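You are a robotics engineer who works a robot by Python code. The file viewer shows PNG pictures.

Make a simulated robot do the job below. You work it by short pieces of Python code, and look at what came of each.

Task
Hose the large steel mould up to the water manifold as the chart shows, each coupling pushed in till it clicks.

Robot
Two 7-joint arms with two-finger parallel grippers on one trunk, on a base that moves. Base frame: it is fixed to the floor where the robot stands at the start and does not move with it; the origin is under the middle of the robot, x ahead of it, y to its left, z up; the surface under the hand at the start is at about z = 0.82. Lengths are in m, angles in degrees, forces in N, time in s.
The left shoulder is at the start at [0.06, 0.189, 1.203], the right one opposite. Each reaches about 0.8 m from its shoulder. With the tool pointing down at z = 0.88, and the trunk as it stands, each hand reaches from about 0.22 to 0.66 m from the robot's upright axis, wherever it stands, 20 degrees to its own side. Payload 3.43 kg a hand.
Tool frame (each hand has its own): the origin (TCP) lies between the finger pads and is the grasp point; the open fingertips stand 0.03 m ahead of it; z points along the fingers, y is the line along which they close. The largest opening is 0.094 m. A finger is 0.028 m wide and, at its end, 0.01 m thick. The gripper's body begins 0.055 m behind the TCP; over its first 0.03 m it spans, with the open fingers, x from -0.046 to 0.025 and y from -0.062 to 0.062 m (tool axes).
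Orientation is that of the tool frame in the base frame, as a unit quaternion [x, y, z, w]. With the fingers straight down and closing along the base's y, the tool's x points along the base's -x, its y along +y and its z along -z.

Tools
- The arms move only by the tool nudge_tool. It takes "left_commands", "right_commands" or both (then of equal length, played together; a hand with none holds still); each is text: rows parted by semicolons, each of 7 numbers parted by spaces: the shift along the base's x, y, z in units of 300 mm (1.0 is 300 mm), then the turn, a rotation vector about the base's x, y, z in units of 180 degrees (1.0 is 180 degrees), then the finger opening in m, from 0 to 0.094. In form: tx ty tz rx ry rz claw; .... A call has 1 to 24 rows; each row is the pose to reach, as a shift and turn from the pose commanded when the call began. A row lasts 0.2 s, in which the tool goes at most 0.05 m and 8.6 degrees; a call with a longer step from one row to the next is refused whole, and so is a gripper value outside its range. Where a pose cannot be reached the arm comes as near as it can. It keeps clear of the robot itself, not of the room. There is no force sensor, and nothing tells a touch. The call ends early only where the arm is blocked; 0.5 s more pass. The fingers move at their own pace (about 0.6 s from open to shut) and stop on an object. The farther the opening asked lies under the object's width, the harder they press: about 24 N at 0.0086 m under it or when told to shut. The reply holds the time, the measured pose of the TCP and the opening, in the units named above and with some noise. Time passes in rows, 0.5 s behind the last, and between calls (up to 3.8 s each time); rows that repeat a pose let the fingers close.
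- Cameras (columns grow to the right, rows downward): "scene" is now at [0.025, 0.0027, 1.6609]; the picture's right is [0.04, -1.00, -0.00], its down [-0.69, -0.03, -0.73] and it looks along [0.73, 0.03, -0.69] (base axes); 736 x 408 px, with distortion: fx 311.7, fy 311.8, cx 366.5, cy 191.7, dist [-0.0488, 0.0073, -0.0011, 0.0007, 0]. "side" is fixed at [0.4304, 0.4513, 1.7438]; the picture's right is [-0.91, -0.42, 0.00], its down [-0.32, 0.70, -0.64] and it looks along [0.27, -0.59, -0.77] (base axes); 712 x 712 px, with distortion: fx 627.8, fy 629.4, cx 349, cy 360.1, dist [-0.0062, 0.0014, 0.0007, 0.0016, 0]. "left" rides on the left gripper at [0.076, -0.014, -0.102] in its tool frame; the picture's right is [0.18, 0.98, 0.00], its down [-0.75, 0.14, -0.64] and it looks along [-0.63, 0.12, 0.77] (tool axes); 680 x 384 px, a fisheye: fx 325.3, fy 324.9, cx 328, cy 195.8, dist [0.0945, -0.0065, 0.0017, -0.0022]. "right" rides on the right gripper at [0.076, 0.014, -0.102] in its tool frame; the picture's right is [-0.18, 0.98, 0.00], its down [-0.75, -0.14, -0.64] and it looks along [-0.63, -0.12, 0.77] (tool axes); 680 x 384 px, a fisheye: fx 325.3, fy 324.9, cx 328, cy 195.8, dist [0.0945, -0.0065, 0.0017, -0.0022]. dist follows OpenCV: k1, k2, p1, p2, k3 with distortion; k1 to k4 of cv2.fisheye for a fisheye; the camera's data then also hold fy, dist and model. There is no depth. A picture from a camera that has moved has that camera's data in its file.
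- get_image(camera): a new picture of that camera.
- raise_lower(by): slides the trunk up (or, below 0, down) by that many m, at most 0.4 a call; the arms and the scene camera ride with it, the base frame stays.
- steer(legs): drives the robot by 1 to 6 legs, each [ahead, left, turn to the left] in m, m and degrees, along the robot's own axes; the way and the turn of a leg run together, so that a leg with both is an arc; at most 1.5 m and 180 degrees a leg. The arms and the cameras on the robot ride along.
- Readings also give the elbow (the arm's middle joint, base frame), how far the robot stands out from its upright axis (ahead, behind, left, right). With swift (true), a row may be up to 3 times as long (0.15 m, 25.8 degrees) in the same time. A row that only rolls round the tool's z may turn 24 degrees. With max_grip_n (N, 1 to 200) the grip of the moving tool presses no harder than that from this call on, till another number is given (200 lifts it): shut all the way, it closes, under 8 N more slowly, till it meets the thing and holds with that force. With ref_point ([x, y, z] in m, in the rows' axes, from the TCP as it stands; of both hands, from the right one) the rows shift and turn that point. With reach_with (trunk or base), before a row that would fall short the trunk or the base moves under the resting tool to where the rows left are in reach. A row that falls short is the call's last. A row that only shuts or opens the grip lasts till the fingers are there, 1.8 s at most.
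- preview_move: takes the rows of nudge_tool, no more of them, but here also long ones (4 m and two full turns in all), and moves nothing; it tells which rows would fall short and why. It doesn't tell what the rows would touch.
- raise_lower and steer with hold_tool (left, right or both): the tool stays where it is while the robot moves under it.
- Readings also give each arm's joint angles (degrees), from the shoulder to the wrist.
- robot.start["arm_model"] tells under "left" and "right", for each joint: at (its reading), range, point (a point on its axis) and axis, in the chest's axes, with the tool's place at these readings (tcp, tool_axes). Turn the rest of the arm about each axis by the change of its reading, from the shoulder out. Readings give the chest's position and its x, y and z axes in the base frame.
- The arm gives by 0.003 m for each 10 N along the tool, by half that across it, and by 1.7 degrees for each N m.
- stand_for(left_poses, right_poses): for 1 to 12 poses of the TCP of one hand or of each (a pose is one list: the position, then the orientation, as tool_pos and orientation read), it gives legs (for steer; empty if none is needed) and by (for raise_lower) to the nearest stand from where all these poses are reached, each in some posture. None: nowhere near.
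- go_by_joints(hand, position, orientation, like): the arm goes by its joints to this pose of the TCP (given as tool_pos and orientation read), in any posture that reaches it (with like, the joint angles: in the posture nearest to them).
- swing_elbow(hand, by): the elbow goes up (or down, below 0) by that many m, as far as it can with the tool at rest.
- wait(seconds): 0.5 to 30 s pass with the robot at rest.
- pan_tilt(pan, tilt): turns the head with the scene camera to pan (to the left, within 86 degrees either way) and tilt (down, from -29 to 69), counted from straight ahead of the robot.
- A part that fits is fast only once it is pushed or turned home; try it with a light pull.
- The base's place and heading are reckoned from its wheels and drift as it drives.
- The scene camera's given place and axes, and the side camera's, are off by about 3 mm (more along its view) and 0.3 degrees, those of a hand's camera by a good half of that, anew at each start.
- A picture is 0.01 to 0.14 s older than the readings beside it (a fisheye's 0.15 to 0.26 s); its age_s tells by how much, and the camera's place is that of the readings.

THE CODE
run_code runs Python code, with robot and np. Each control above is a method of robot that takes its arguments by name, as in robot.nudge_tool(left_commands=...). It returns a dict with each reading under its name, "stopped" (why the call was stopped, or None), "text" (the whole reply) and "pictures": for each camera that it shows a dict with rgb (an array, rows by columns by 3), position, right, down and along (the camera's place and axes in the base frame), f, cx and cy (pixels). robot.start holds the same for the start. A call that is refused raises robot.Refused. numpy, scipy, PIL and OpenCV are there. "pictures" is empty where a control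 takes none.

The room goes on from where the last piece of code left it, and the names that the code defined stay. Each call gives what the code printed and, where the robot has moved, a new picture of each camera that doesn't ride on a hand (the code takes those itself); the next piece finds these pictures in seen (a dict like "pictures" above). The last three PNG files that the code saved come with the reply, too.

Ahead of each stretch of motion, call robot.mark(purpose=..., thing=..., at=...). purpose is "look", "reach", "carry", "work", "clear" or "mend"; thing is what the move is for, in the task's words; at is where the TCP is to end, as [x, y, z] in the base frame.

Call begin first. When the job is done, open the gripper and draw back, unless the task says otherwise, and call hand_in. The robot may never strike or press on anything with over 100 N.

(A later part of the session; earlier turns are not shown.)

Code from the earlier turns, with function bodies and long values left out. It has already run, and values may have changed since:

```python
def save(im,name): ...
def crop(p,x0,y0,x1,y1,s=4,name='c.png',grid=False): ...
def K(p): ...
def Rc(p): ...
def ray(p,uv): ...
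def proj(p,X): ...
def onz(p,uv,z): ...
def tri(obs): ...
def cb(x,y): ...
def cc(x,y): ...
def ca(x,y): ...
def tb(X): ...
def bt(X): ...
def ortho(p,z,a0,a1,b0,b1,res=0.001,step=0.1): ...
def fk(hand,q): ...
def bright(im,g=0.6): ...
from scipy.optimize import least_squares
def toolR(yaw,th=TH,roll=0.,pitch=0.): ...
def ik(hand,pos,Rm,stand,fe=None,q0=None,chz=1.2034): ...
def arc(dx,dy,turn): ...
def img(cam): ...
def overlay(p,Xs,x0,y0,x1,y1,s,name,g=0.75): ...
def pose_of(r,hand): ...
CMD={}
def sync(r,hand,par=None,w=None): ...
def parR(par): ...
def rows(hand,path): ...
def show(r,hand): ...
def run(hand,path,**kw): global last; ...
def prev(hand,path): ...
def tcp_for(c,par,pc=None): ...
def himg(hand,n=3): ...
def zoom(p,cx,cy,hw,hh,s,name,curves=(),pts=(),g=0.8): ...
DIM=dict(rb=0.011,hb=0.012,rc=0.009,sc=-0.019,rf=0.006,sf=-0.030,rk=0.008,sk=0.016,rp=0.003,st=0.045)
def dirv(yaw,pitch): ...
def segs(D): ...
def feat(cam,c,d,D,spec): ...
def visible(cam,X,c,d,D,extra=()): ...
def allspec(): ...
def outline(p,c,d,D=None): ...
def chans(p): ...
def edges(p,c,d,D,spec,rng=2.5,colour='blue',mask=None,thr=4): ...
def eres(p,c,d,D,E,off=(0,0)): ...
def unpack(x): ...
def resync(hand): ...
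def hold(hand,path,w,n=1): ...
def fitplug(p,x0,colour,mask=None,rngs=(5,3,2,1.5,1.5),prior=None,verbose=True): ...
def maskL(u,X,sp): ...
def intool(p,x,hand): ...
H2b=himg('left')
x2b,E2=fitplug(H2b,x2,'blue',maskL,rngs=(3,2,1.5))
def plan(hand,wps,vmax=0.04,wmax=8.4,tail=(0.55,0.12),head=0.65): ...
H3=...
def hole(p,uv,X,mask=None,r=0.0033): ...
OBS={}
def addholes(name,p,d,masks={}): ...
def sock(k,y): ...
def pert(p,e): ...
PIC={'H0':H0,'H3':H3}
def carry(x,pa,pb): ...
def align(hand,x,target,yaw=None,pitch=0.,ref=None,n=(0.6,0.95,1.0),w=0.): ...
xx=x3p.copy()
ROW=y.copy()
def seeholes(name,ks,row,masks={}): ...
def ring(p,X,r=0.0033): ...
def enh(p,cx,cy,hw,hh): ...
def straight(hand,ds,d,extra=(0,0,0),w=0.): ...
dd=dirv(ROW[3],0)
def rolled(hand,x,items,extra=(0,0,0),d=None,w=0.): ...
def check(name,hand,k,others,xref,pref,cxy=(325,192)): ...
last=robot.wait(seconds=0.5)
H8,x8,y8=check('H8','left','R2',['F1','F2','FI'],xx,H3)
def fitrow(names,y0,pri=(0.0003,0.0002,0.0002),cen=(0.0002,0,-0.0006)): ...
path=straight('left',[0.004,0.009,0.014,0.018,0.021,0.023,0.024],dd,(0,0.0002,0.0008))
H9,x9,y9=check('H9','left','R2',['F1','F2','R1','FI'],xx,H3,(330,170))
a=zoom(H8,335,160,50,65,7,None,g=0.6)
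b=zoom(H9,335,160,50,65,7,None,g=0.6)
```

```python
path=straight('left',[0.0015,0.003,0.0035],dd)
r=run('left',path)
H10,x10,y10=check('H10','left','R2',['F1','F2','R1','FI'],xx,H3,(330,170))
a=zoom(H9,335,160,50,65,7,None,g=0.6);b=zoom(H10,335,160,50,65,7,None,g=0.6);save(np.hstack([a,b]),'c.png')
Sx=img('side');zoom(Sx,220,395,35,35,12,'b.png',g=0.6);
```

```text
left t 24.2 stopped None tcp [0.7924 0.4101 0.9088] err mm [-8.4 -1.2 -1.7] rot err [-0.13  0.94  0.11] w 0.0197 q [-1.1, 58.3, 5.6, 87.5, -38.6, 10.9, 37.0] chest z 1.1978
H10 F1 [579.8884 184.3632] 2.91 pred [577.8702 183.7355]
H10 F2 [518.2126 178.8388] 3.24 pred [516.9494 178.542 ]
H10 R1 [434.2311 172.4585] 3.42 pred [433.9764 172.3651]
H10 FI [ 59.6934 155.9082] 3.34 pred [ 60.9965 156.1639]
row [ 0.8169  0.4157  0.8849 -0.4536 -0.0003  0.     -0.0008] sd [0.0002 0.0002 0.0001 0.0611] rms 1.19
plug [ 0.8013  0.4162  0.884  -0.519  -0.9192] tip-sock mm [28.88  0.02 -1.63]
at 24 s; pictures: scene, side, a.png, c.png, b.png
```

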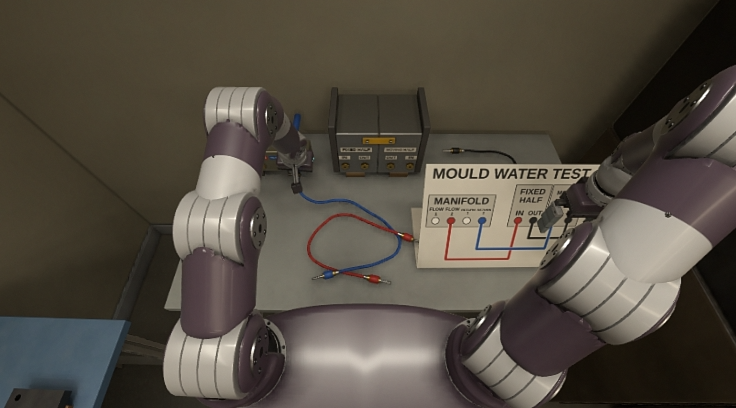

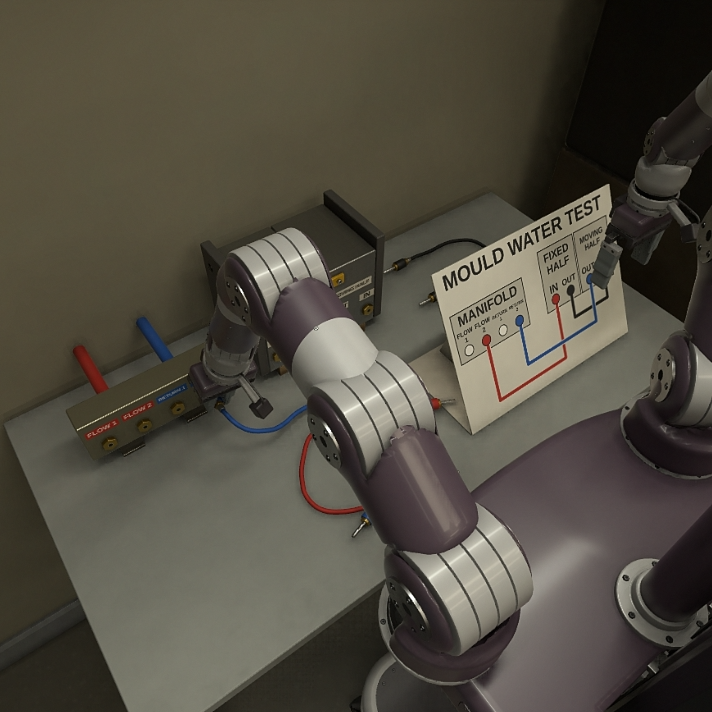

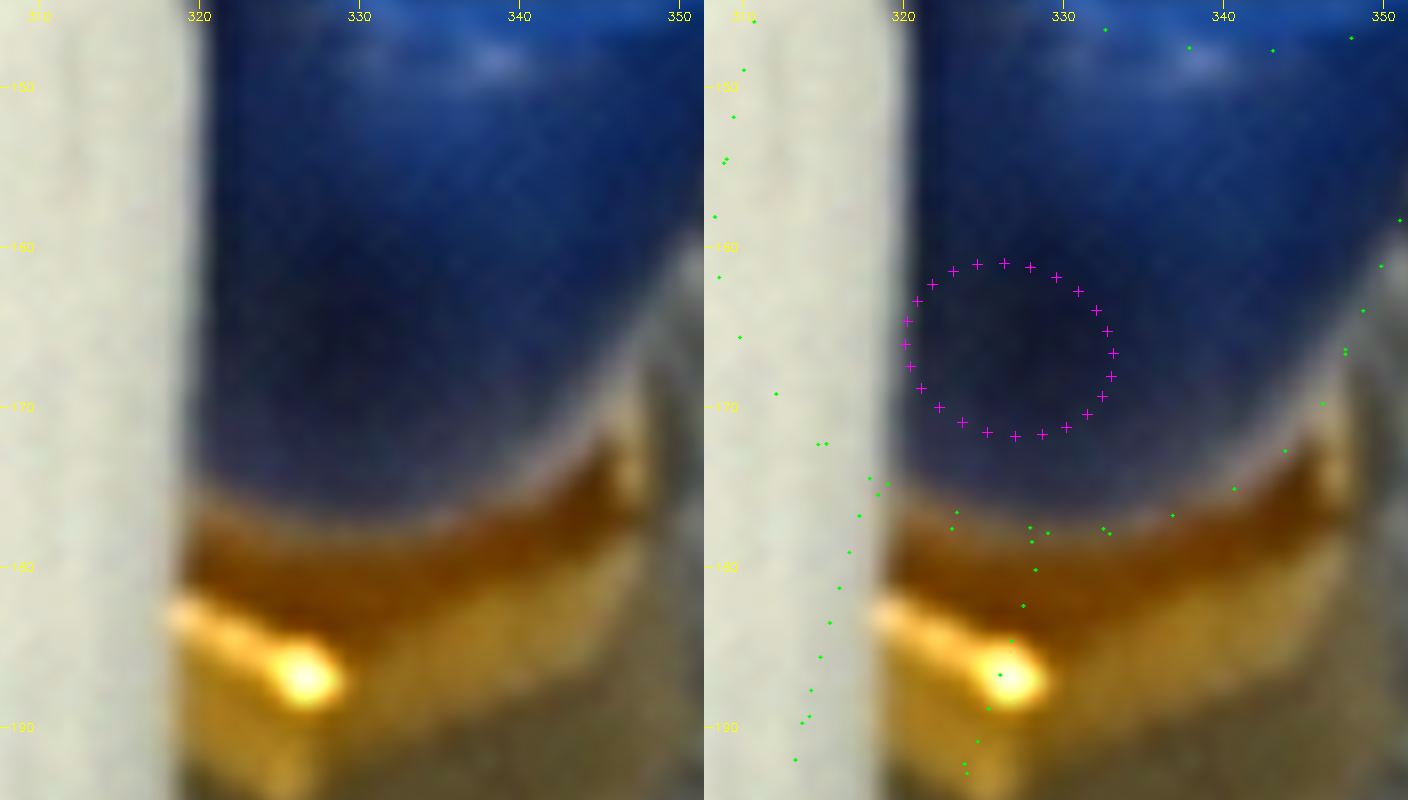

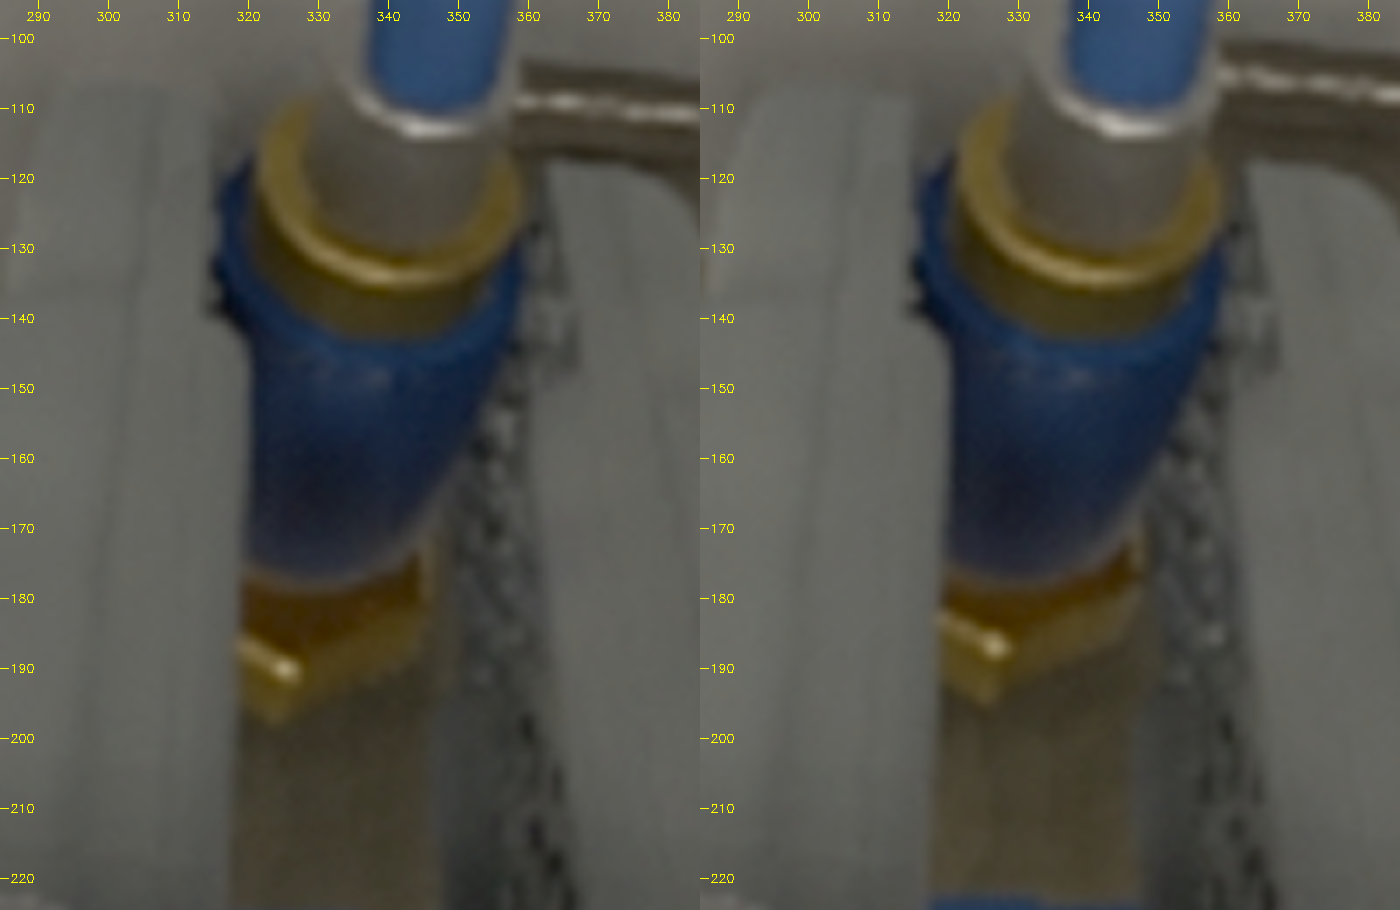

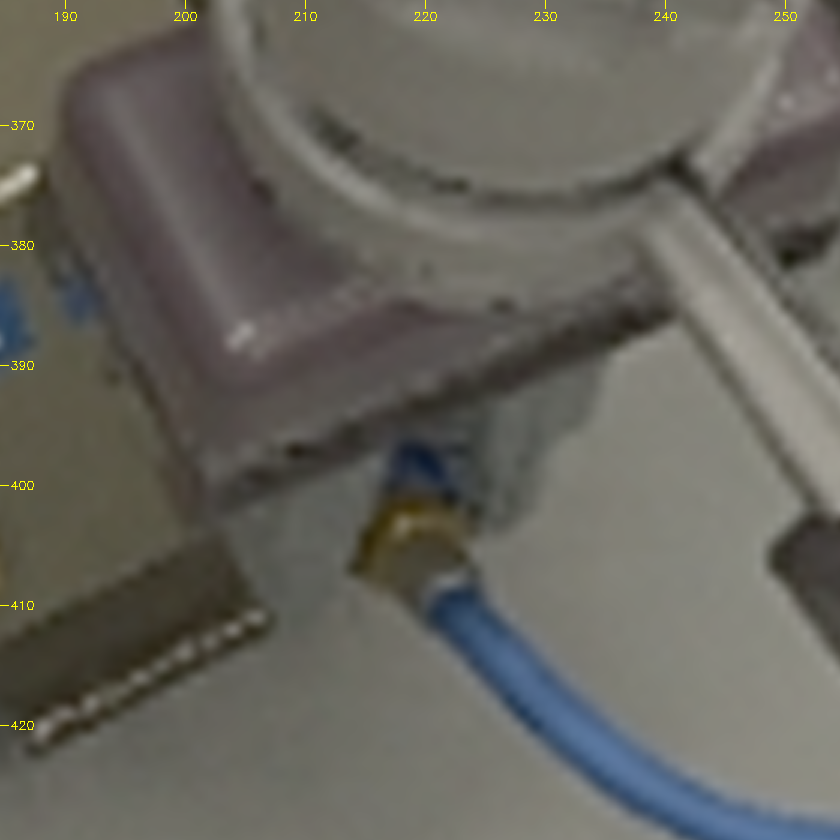

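```python
def depth(name,hand,k,others,xref,pref):
    p=himg(hand);PIC[name]=p;OBS[name]={}
    for kk in others:
        X=bt(sock(kk,ROW));c,rr,cu=hole(p,proj(p,X),X);OBS[name][kk]=c
    y=fitrow([name],ROW);x=carry(xref,pref,p);dv=x[:3]+DIM['st']*dirv(*x[3:])-sock(k,y)
    print(name,'tip-sock mm',np.round(dv*1000,2));return p,dv
r=run('left',straight('left',[0.0015,0.0025],dd))
H11,d11=depth('H11','left','R2',['F1','F2','R1','FI'],xx,H3)
lag=(CMD['left']['p']-pose_of(last,'left')[0])@dd;print('lag',lag)
if d11[0]<0.0302:
    robot.mark(purpose='work',thing='light pull on the blue coupling in RETURN 2',at=[float(v) for v in bt(pose_of(last,'left')[0])])
    r=run('left',straight('left',[-0.005,-0.010,-lag-0.003,-lag-0.004],dd))
    H12,d12=depth('H12','left','R2',['F1','F2','R1','FI'],xx,H3)
    save(np.hstack([zoom(h,335,160,40,65,6,None,g=0.6) for h in (H10,H11,H12)]),'c.png')
```

```text
left t 24.8 stopped None tcp [0.7928 0.41   0.9089] err mm [-10.5  -1.2  -1.6] rot err [-0.07  1.18  0.13] w 0.0197 q [-1.2, 58.7, 5.0, 87.4, -37.4, 11.5, 35.8] chest z 1.1978
row [ 0.8185  0.4161  0.8832 -0.426  -0.0001  0.     -0.0007] sd [0.0002 0.0002 0.0001 0.0609] rms 0.82
H11 tip-sock mm [29.07  0.04 -1.7 ]
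lag 0.010516819890592846
left t 25.8 stopped None tcp [0.7922 0.41   0.9085] err mm [ 3.4 -1.4 -2. ] rot err [-0.23  0.07 -0.13] w 0.0197 q [-1.2, 55.1, 10.3, 86.9, -46.5, 9.5, 45.1] chest z 1.1979
row [ 0.8178  0.4157  0.8836 -0.4735 -0.      0.0001 -0.0006] sd [0.0002 0.0002 0.0001 0.0616] rms 0.69
H12 tip-sock mm [29.05  0.02 -1.07]
at 26 s; pictures: scene, side, c.png
```

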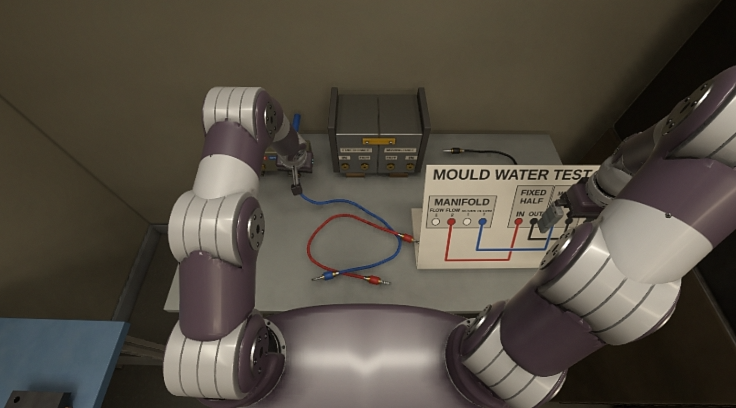

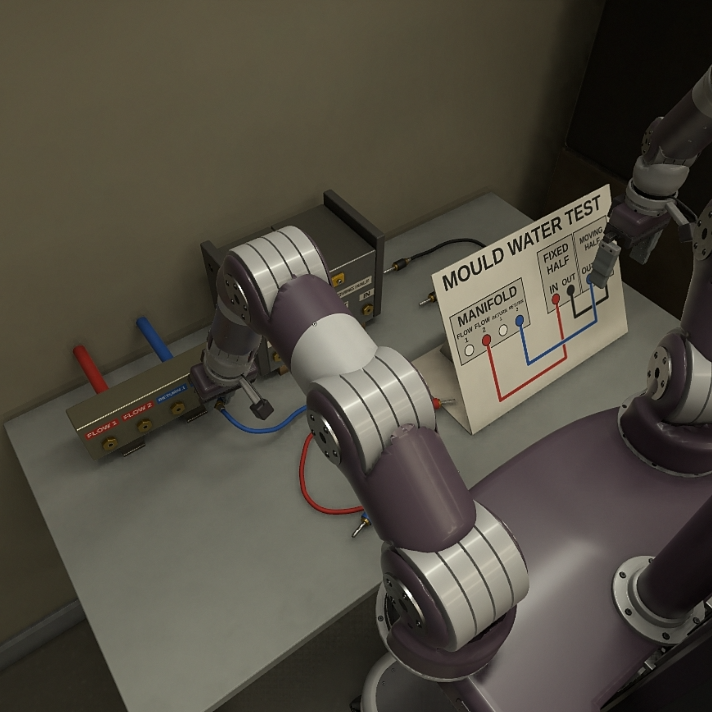

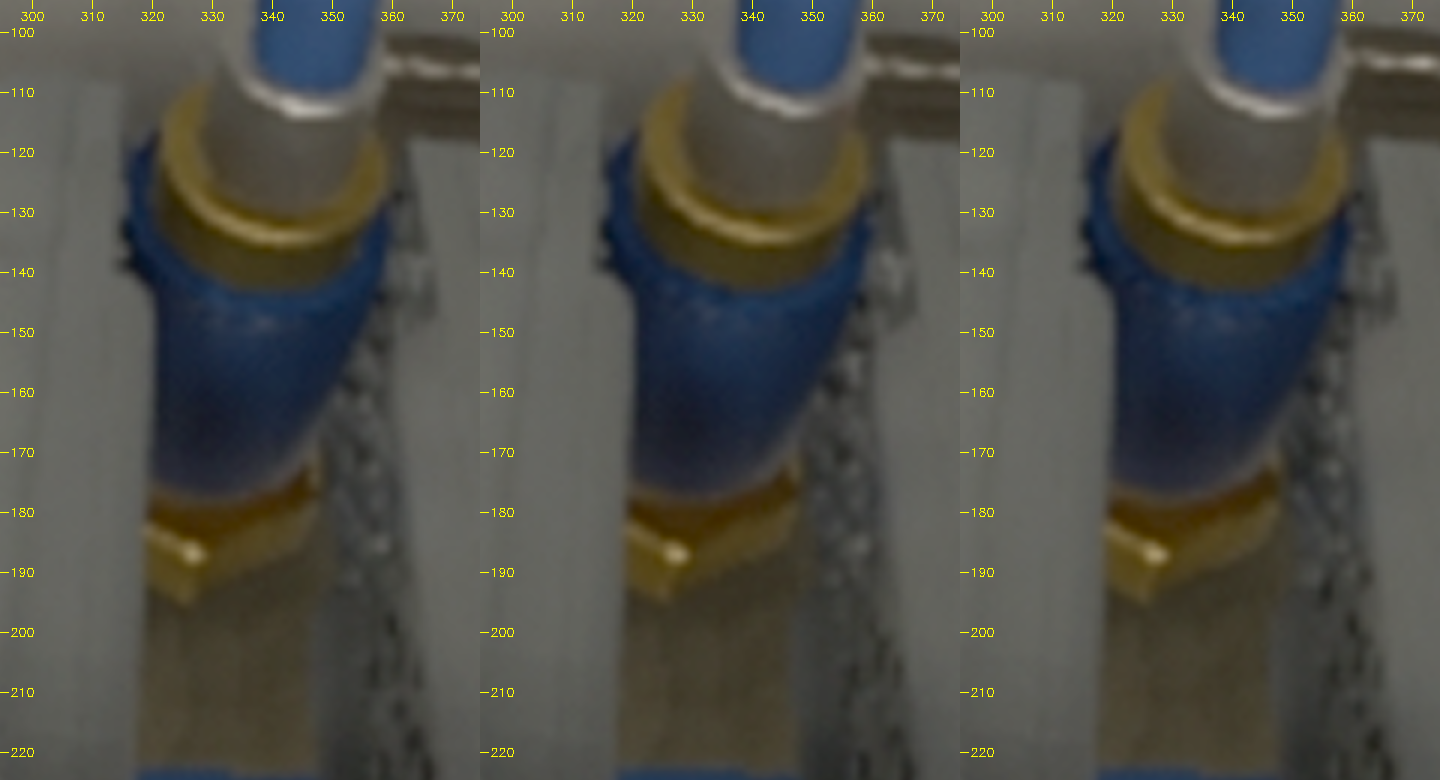

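```python
Cx=himg('scene');Sx=himg('side')
save(ortho(Cx,0.828,0.38,0.9,-0.05,0.6,res=0.0005,step=0.05),'a.png')
save(ortho(Sx,0.828,0.38,0.9,-0.05,0.6,res=0.0005,step=0.05),'b.png')
Rx=himg('right');crop(bright(Rx['rgb'],0.8),0,0,680,384,2,'c.png');
```

```text
at 26 s; pictures: a.png, b.png, c.png
```

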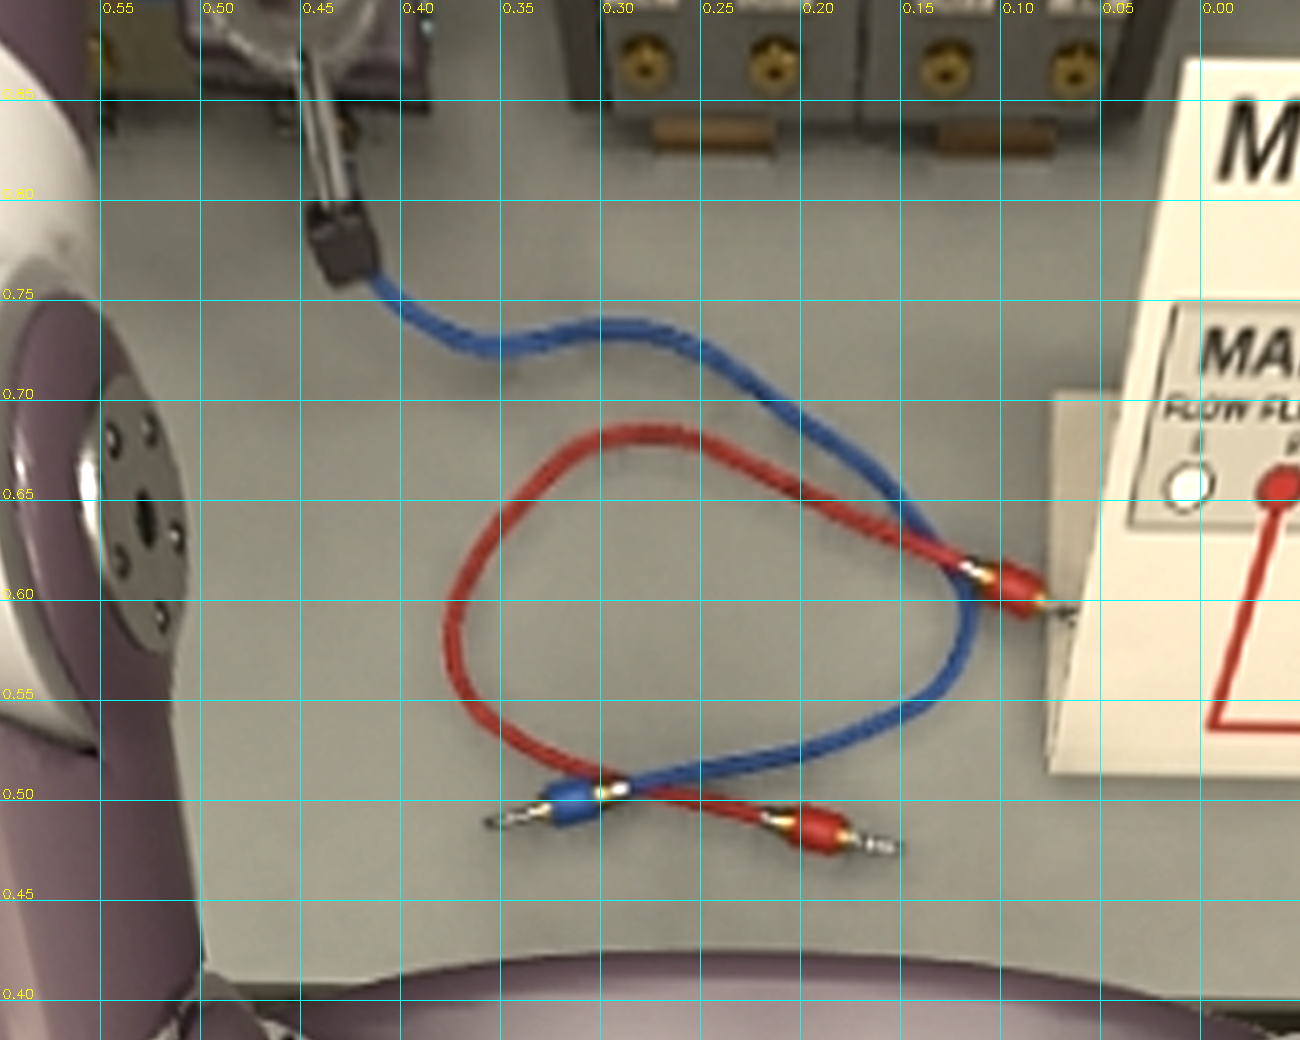

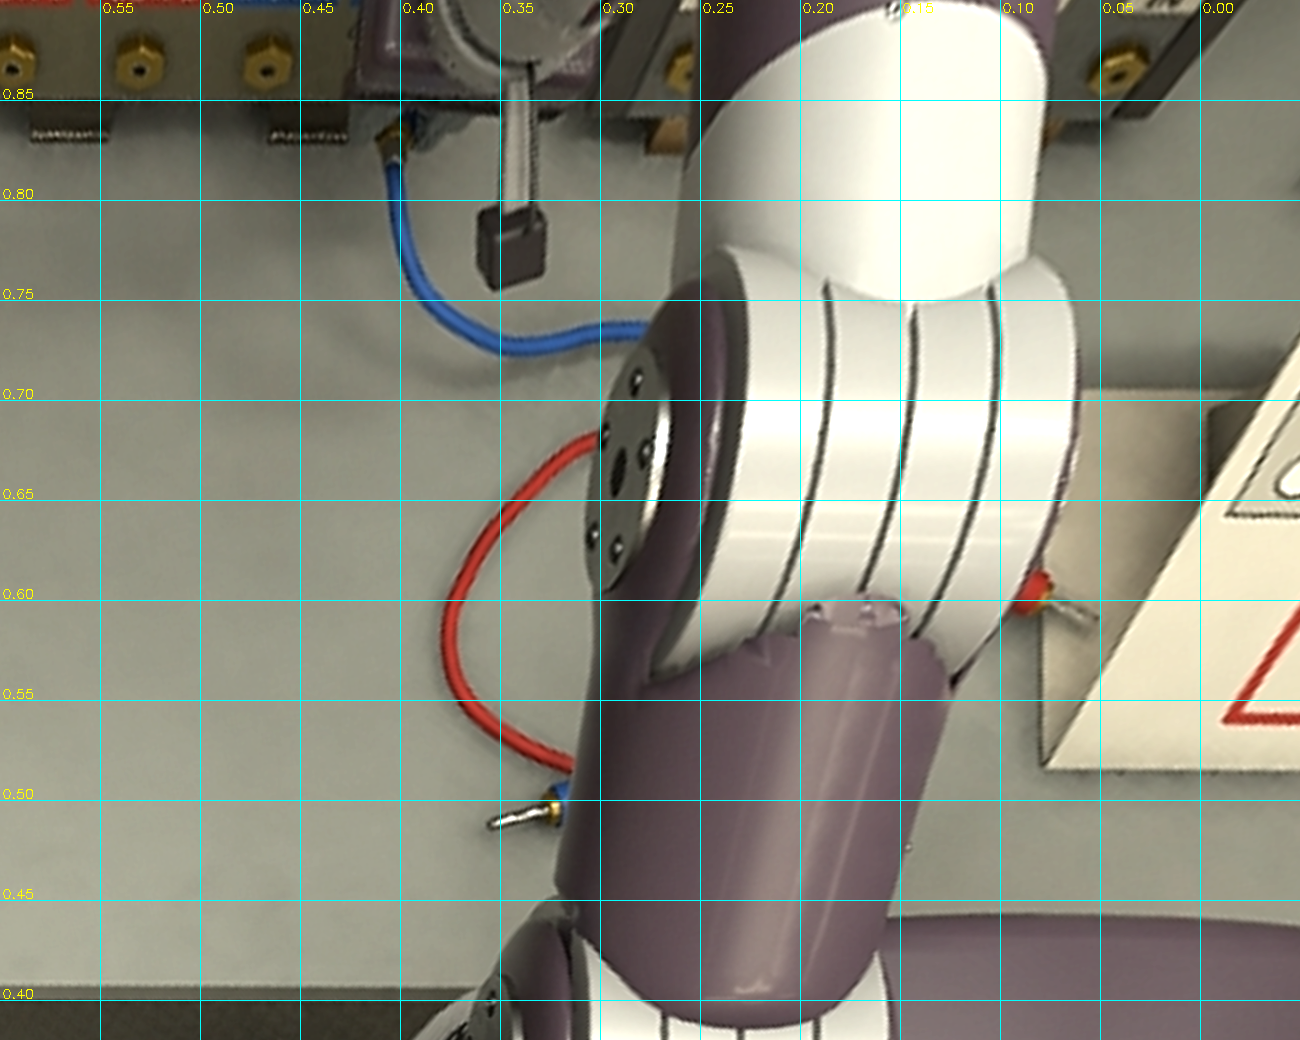

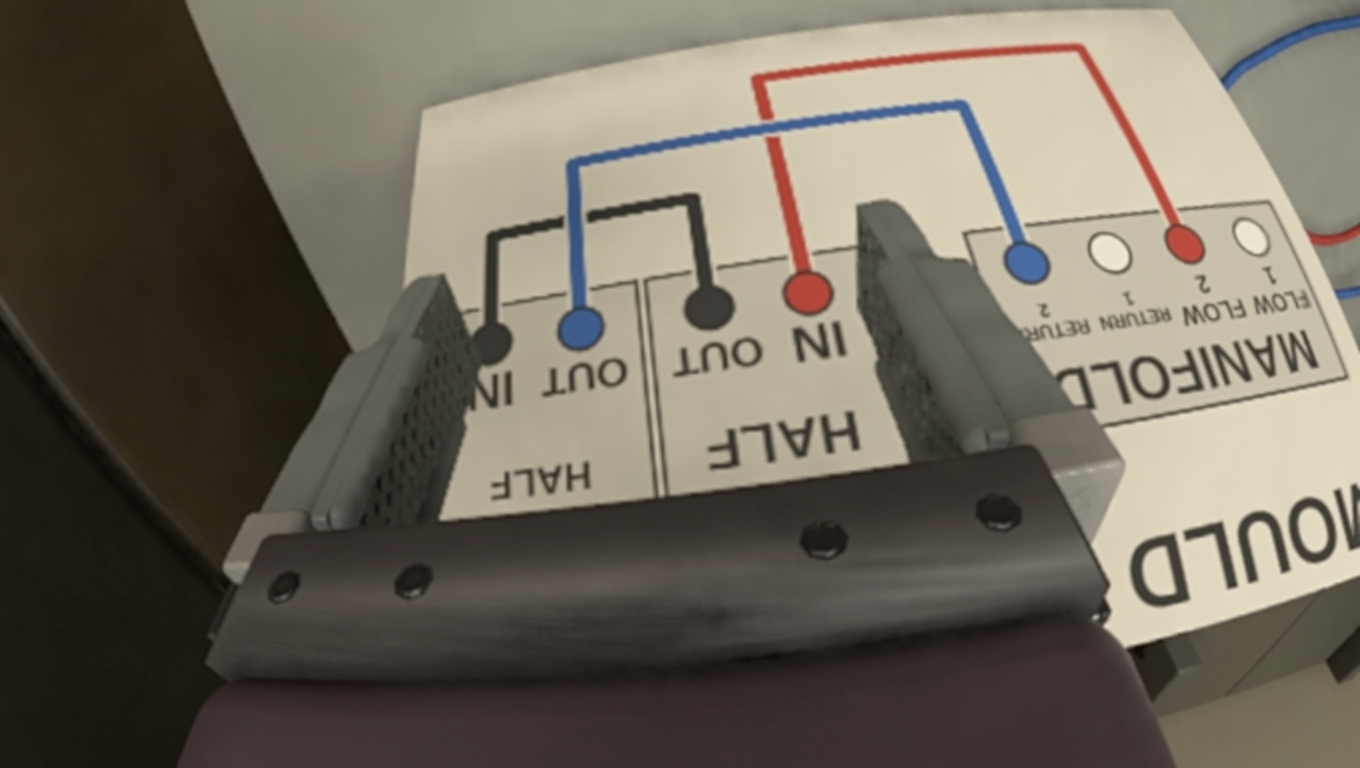

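```python
resync('left')
c=CMD['left'];print(c['par'],c['p'])
p0=c['p'].copy();par0=c['par'].copy();zt=c['M'][:,2]
par=(-108,26,0,0)
gR=tcp_for((0.604,0.092,0.831),par);hov=gR-0.055*parR(par)[:,2];print(gR,hov)
pathA=[(p0,c['M'],0.036,par0)]
pathB=plan('left',[(p0-0.04*zt,par0,0.036),((0.69,0.33,0.965),(-50,23,0,0),0.04),(hov,par,0.04)])
q=prev('left',pathA+pathB)
if 'every row' in q['text']:
    robot.mark(purpose='clear',thing='blue hose coupling in RETURN 2',at=[float(v) for v in bt(p0-0.04*zt)])
    robot.mark(purpose='reach',thing='red hose coupling',at=[float(v) for v in bt(gR)])
    r=run('left',pathA+pathB)
    H13=himg('left');crop(bright(H13['rgb'],0.8),0,0,680,384,2,'a.png')
    zoom(H13,335,110,60,70,7,'b.png',[outline(H13,bt([0.604,0.092,0.831]),bt(dirv(-108,-5)))])
```

```text
[ 0. 20. -7.  0.] [0.7922 0.41   0.9085]
[0.6078 0.1036 0.8538] [0.6152 0.1265 0.9032]
17 every row is in reach
left t 30.6 stopped None tcp [0.612  0.1272 0.9034] err mm [-3.3  0.7  0.2] rot err [ 0.16  0.08 -0.14] w 0.0402 q [-26.5, 63.2, -8.2, 105.5, -118.5, -29.5, 42.2] chest z 1.1979
at 31 s; pictures: scene, side, a.png, b.png
```

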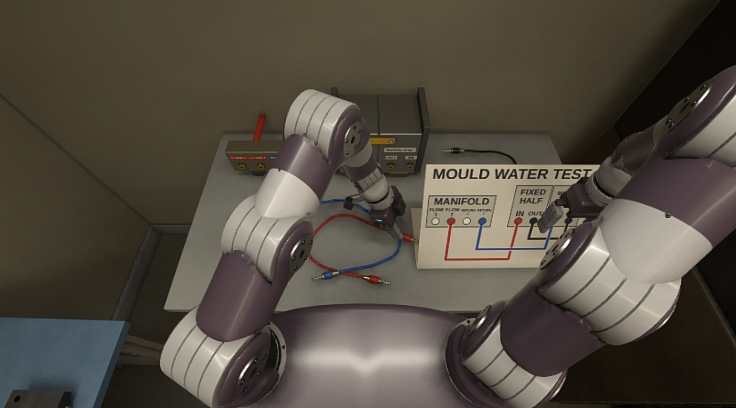

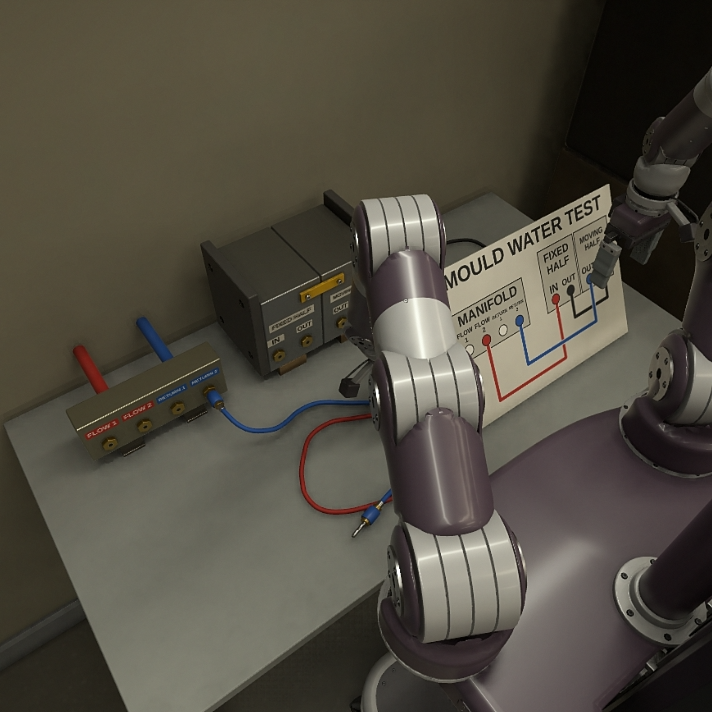

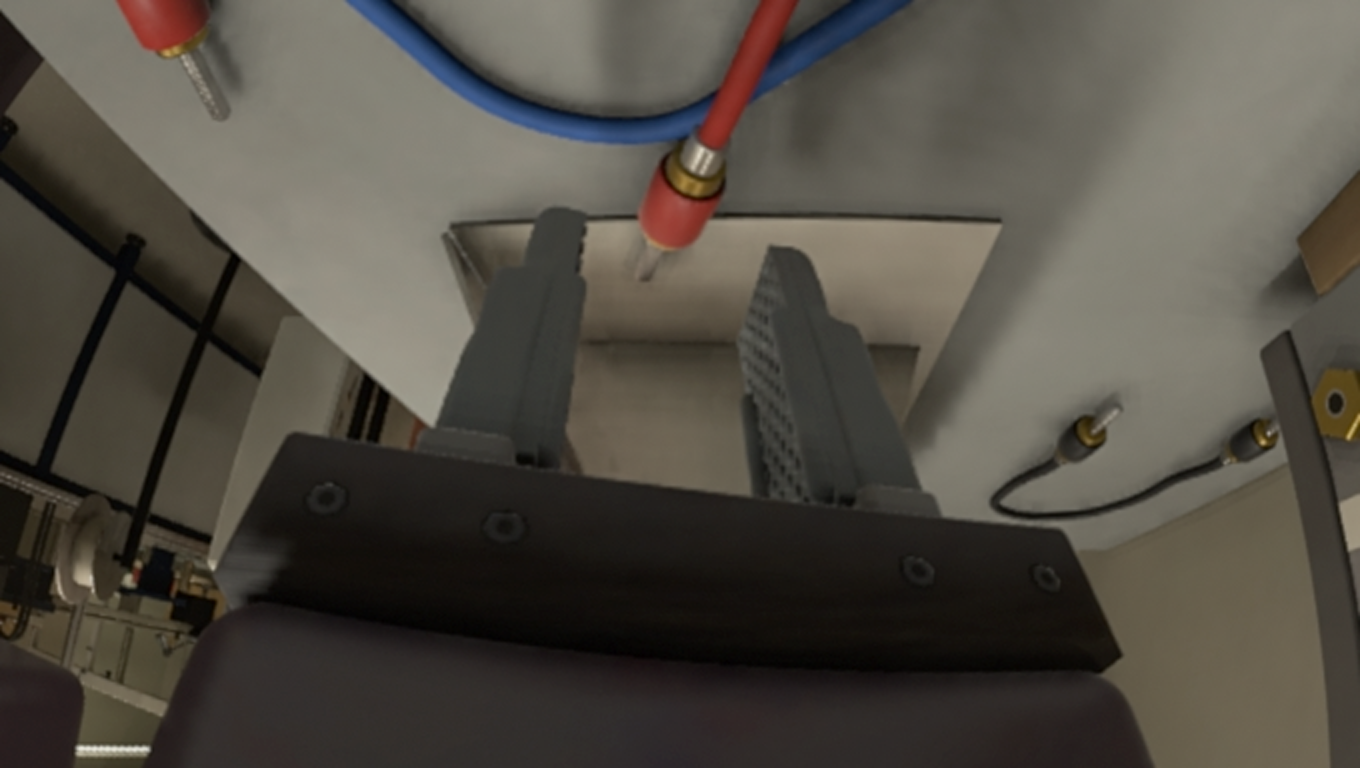

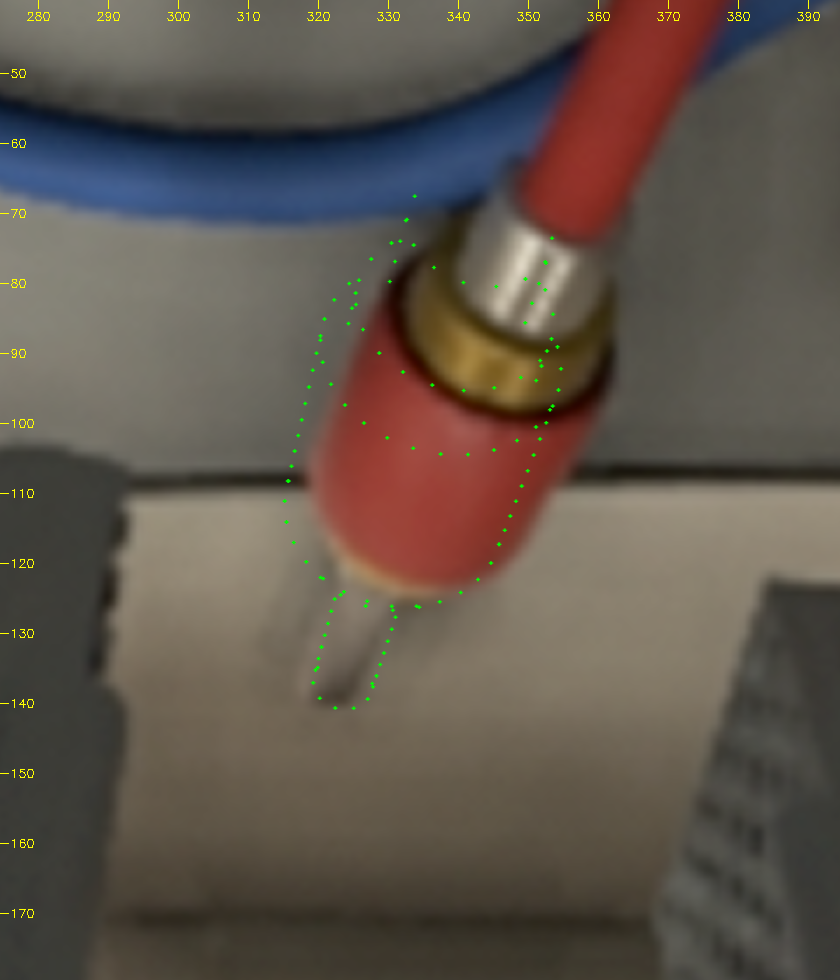

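```python
def initplug(p,uv_rear,uv_tip,z=0.829,ztip=None):
    a=tb(onz(p,uv_rear,z+0.001));b=tb(onz(p,uv_tip,z if ztip is None else ztip));d=b-a;d/=np.linalg.norm(d)
    c=a+d*0.028;return np.r_[c,np.degrees(np.arctan2(d[1],d[0])),np.degrees(np.arcsin(d[2]))]
x0=initplug(H13,(355.5,67),(323.5,137),0.832,0.827);print(x0)
x13,E=fitplug(H13,x0,'red',rngs=(4,3,2,1.5,1.5))
zoom(H13,335,100,50,55,8,'b.png',[outline(H13,bt(x13[:3]),bt(dirv(*x13[3:])))],[e[1] for e in E])
for uv in [(226,112),(500,110),(400,108)]: print('plate',tb(onz(H13,uv,0.822)))
for uv in [(280,62),(300,64.5),(320,65),(340,61),(380,35)]: print('blue',tb(onz(H13,uv,0.823)))
print('black',[tb(onz(H13,uv,0.829)) for uv in [(540,219),(560,203),(625,221),(497,250),(520,258),(560,254)]])
```

```text
[   0.6089    0.0956    0.8308 -112.1338   -4.4328]
plug [   0.6083    0.0961    0.832  -114.0388   -1.9959] n 96 rms 0.43 sd [0.0002 0.0008 0.0006 0.1726 0.3489]
plate [0.5235 0.0776 0.822 ]
plate [0.7108 0.0742 0.822 ]
plate [0.6444 0.0746 0.822 ]
blue [0.5761 0.1195 0.823 ]
blue [0.5872 0.1165 0.823 ]
blue [0.5985 0.1151 0.823 ]
blue [0.6102 0.1173 0.823 ]
blue [0.6326 0.1339 0.823 ]
black [array([ 0.8162, -0.1031,  0.829 ]), array([ 0.8184, -0.0578,  0.829 ]), array([ 0.9418, -0.1104,  0.829 ]), array([ 0.8064, -0.2318,  0.829 ]), array([ 0.8632, -0.2805,  0.829 ]), array([ 0.9252, -0.2586,  0.829 ])]
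at 31 s; pictures: b.png
```

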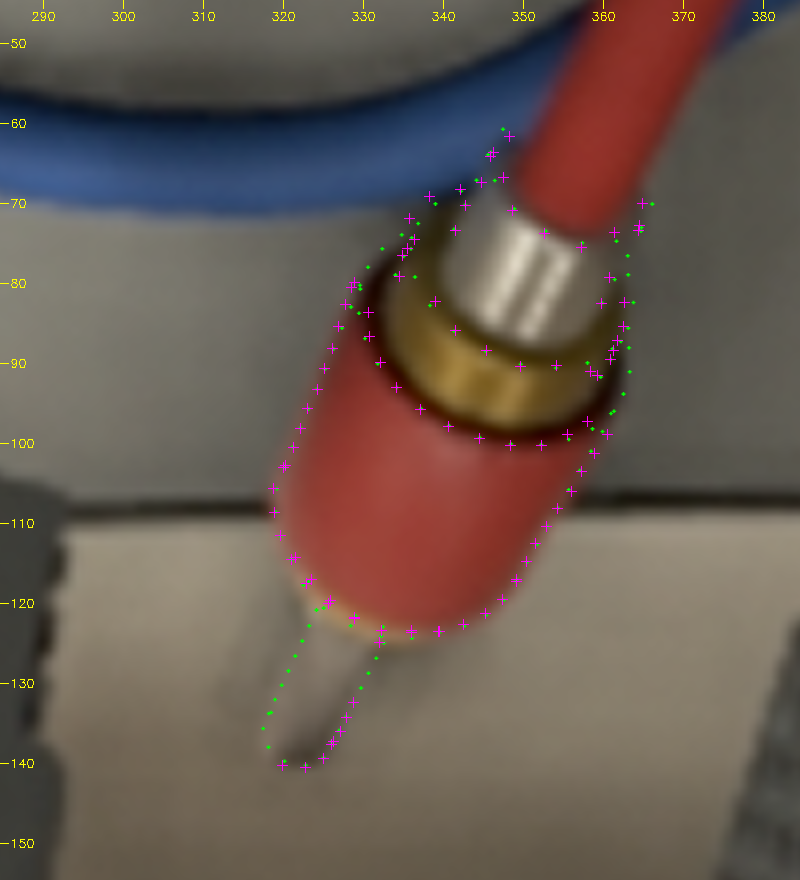

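```python
resync('left')
par=(-114,26,0,2)
cR=np.array([0.6068,0.0945,0.8303]);dR=dirv(-114,0)
pc=np.array([-0.0003,0,0.0258])
gR=tcp_for(cR,par,pc);M=parR(par)
print(gR,'low corner',(gR+M@[0.014,0,0.03])[2],'front',(M@(np.array([-0.014,0,0.03])-pc))@dR)
path=plan('left',[(gR+0.005*dR+[0,0,0.014],par,0.032),(gR+0.004*dR+[0,0,0.002],par,0.032),(gR,par,0.032)],vmax=0.016,tail=(0.3,))
path=hold('left',path,0.0,2)
q=prev('left',path)
if 'every row' in q['text']:
    robot.mark(purpose='reach',thing='red hose coupling',at=[float(v) for v in bt(gR)])
    r=run('left',path)
    H14=himg('left')
    x0=np.r_[cR+[0.0014,-0.0006,-0.0012],-114,-2]
    zoom(H14,335,150,70,70,7,'a.png',[outline(H14,bt(x0[:3]),bt(dirv(*x0[3:])))]);crop(bright(H14['rgb'],0.8),0,0,680,384,2,'b.png')
```

```text
[0.6112 0.1043 0.8537] low corner 0.8206467750819172 front 0.014223866670621992
8 every row is in reach
left t 32.5 stopped None tcp [0.6116 0.1043 0.857 ] err mm [ 0.4 -0.1  3.3] rot err [0.15 0.12 0.2 ] w 0.0197 q [-29.8, 72.1, -8.1, 95.4, -124.5, -29.4, 45.7] chest z 1.1982
at 33 s; pictures: scene, side, a.png, b.png
```

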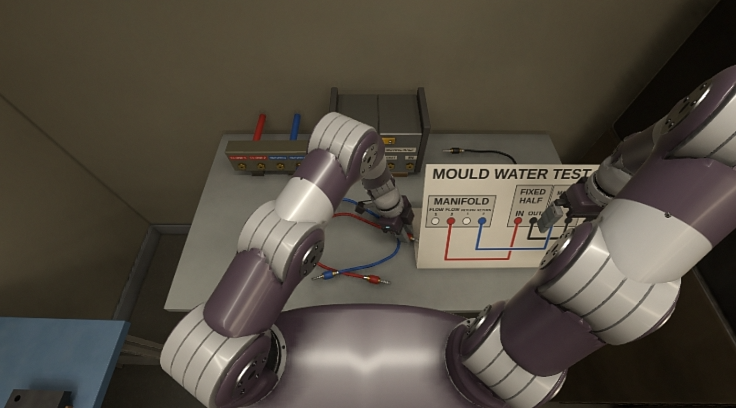

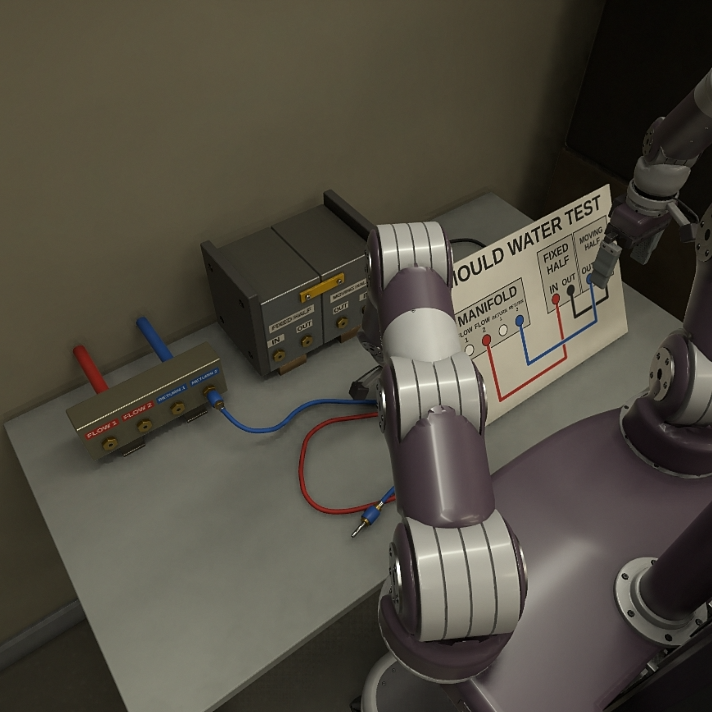

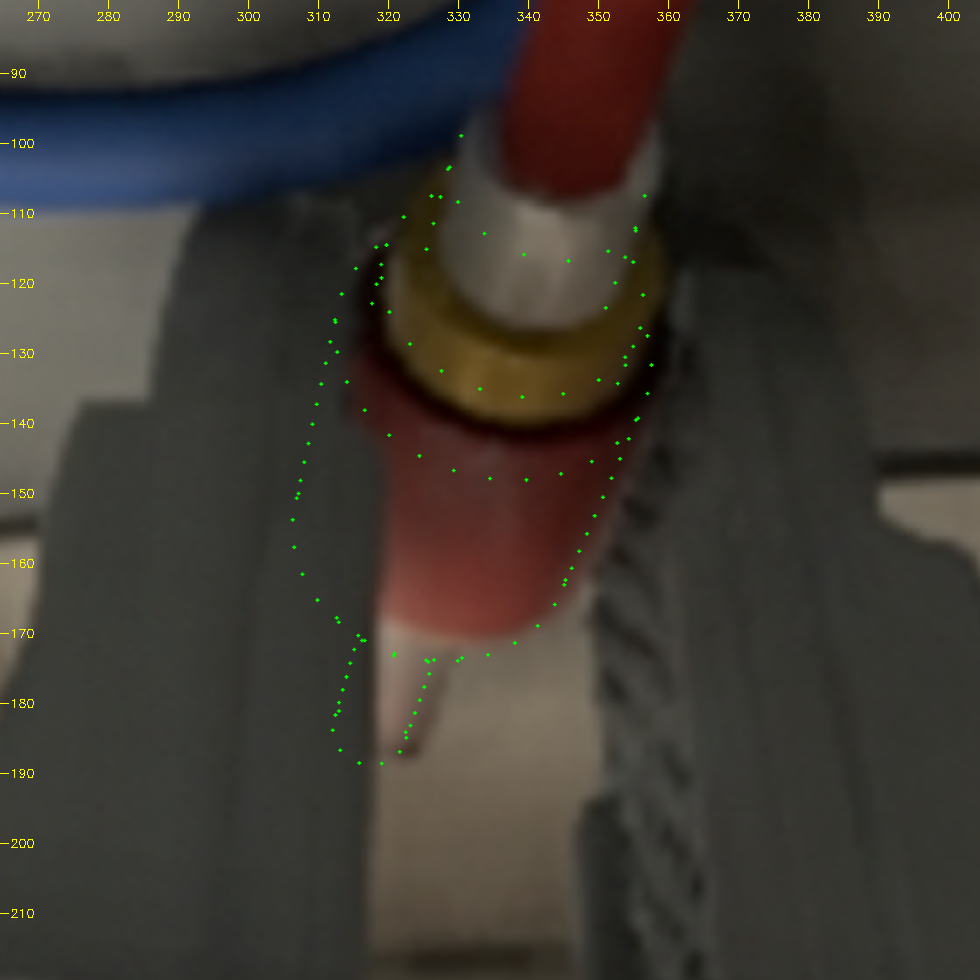

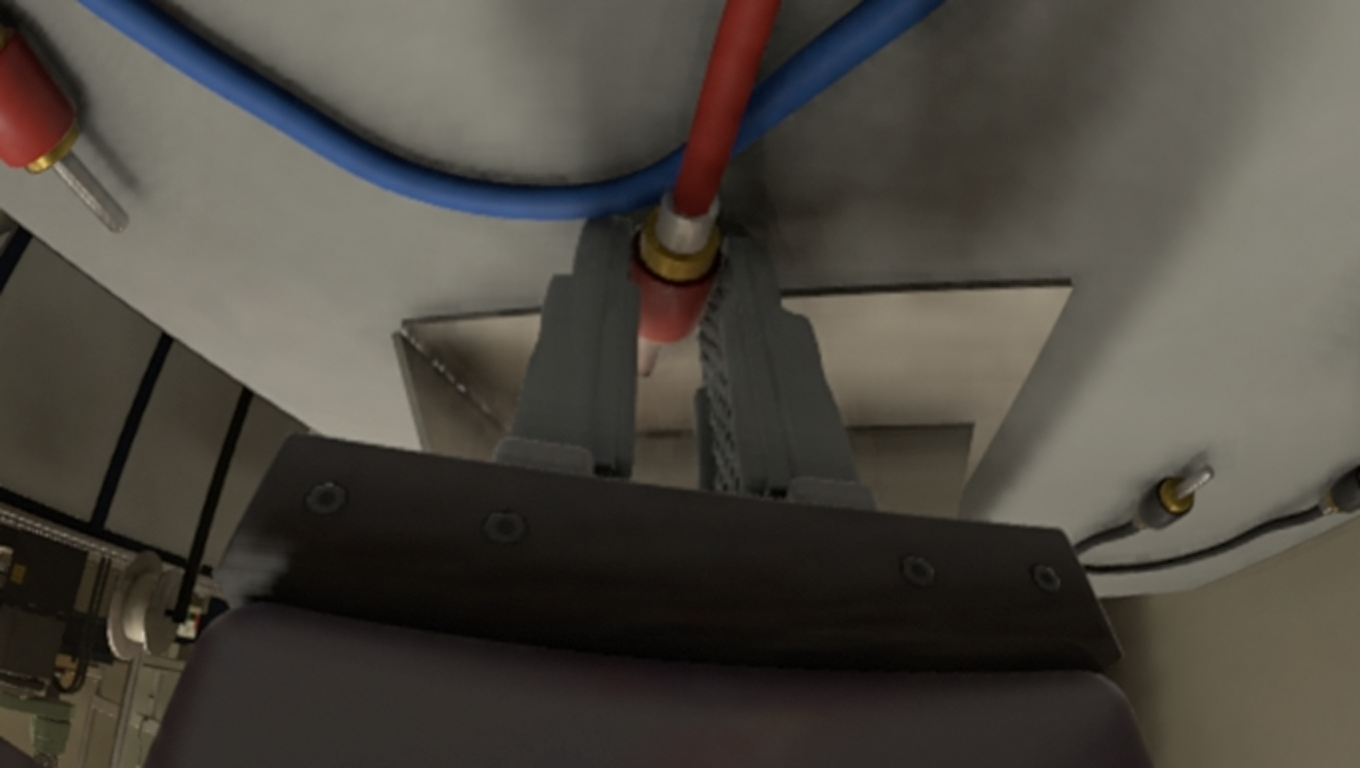

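```python
def maskL(u,X,sp):
    xl=np.interp(u[1],[100,108,138,145,180,220],[300,318,318,322.5,320.5,318])
    return u[0]>xl and not (sp[0]==2 and sp[1] in 'LR' ) and not (sp[0]==2 and u[0]>350)
def inhand_prior(p,hand,y0):
    t,M=pose_of(p['last'],hand);camt=M.T@(tb(p['position'])-t)
    def pr(v):
        c=M.T@(v[:3]-tb(p['position']));d=M.T@dirv(*v[3:5])
        return np.r_[(c[1]-y0)/0.0005,d[1]/0.01]*0.4
    return pr
t,M=pose_of(H2b['last'],'left');Y0L=(M.T@(x2b[:3]-tb(H2b['position'])))[1];print(Y0L)
x0=np.r_[cR+[0.003,0.002,-0.002],-114,1]
x14,E=fitplug(H14,x0,'red',maskL,rngs=(4,3,2,1.5,1.5),prior=inhand_prior(H14,'left',Y0L))
zoom(H14,335,145,55,55,9,'a.png',[outline(H14,bt(x14[:3]),bt(dirv(*x14[3:])))],[e[1] for e in E])
def report(p,x,hand):
    t,M=pose_of(p['last'],hand);c=M.T@(x[:3]-tb(p['position']))+[0.0772,-0.0149 if hand=='left' else 0.0149,-0.1022];d=M.T@dirv(*x[3:5])
    print('in tool',c,'theta',np.degrees(np.arctan2(d[2],-d[0])),'lat',np.degrees(d[1]),'finger front',(np.array([-0.014,0,0.03])-c)@d,'rear',(np.array([0.014,0,0.03])-c)@d)
    return c,d
report(H2b,x2b,'left');report(H14,x14,'left')
for uv in [(202,161),(535,142)]: print('plate',tb(onz(H14,uv,0.822)))
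X,e=tri([(H14,(535.5,142.5)),(H13,(500,110.5))]);print(tb(X),e)
```

```text
0.016413521140421408
plug [   0.6102    0.0957    0.8284 -112.7828   -0.7371] n 58 rms 0.32 sd [0.0003 0.0008 0.0006 0.1365 0.3701]
in tool [0.0006 0.0015 0.0275] theta 20.77835302063778 lat -0.10779749389686198 finger front 0.014574828346093005 rear -0.011603998964943607
in tool [0.003  0.0014 0.0286] theta 24.647865271069737 lat 1.022375835373513 finger front 0.01599900642858021 rear -0.009445806549891123
plate [0.5245 0.0793 0.822 ]
plate [0.7081 0.0756 0.822 ]
[0.7153 0.0624 0.8128] [array([ 1.3, -0.4]), array([-1. ,  0.3])]
at 33 s; pictures: a.png
```

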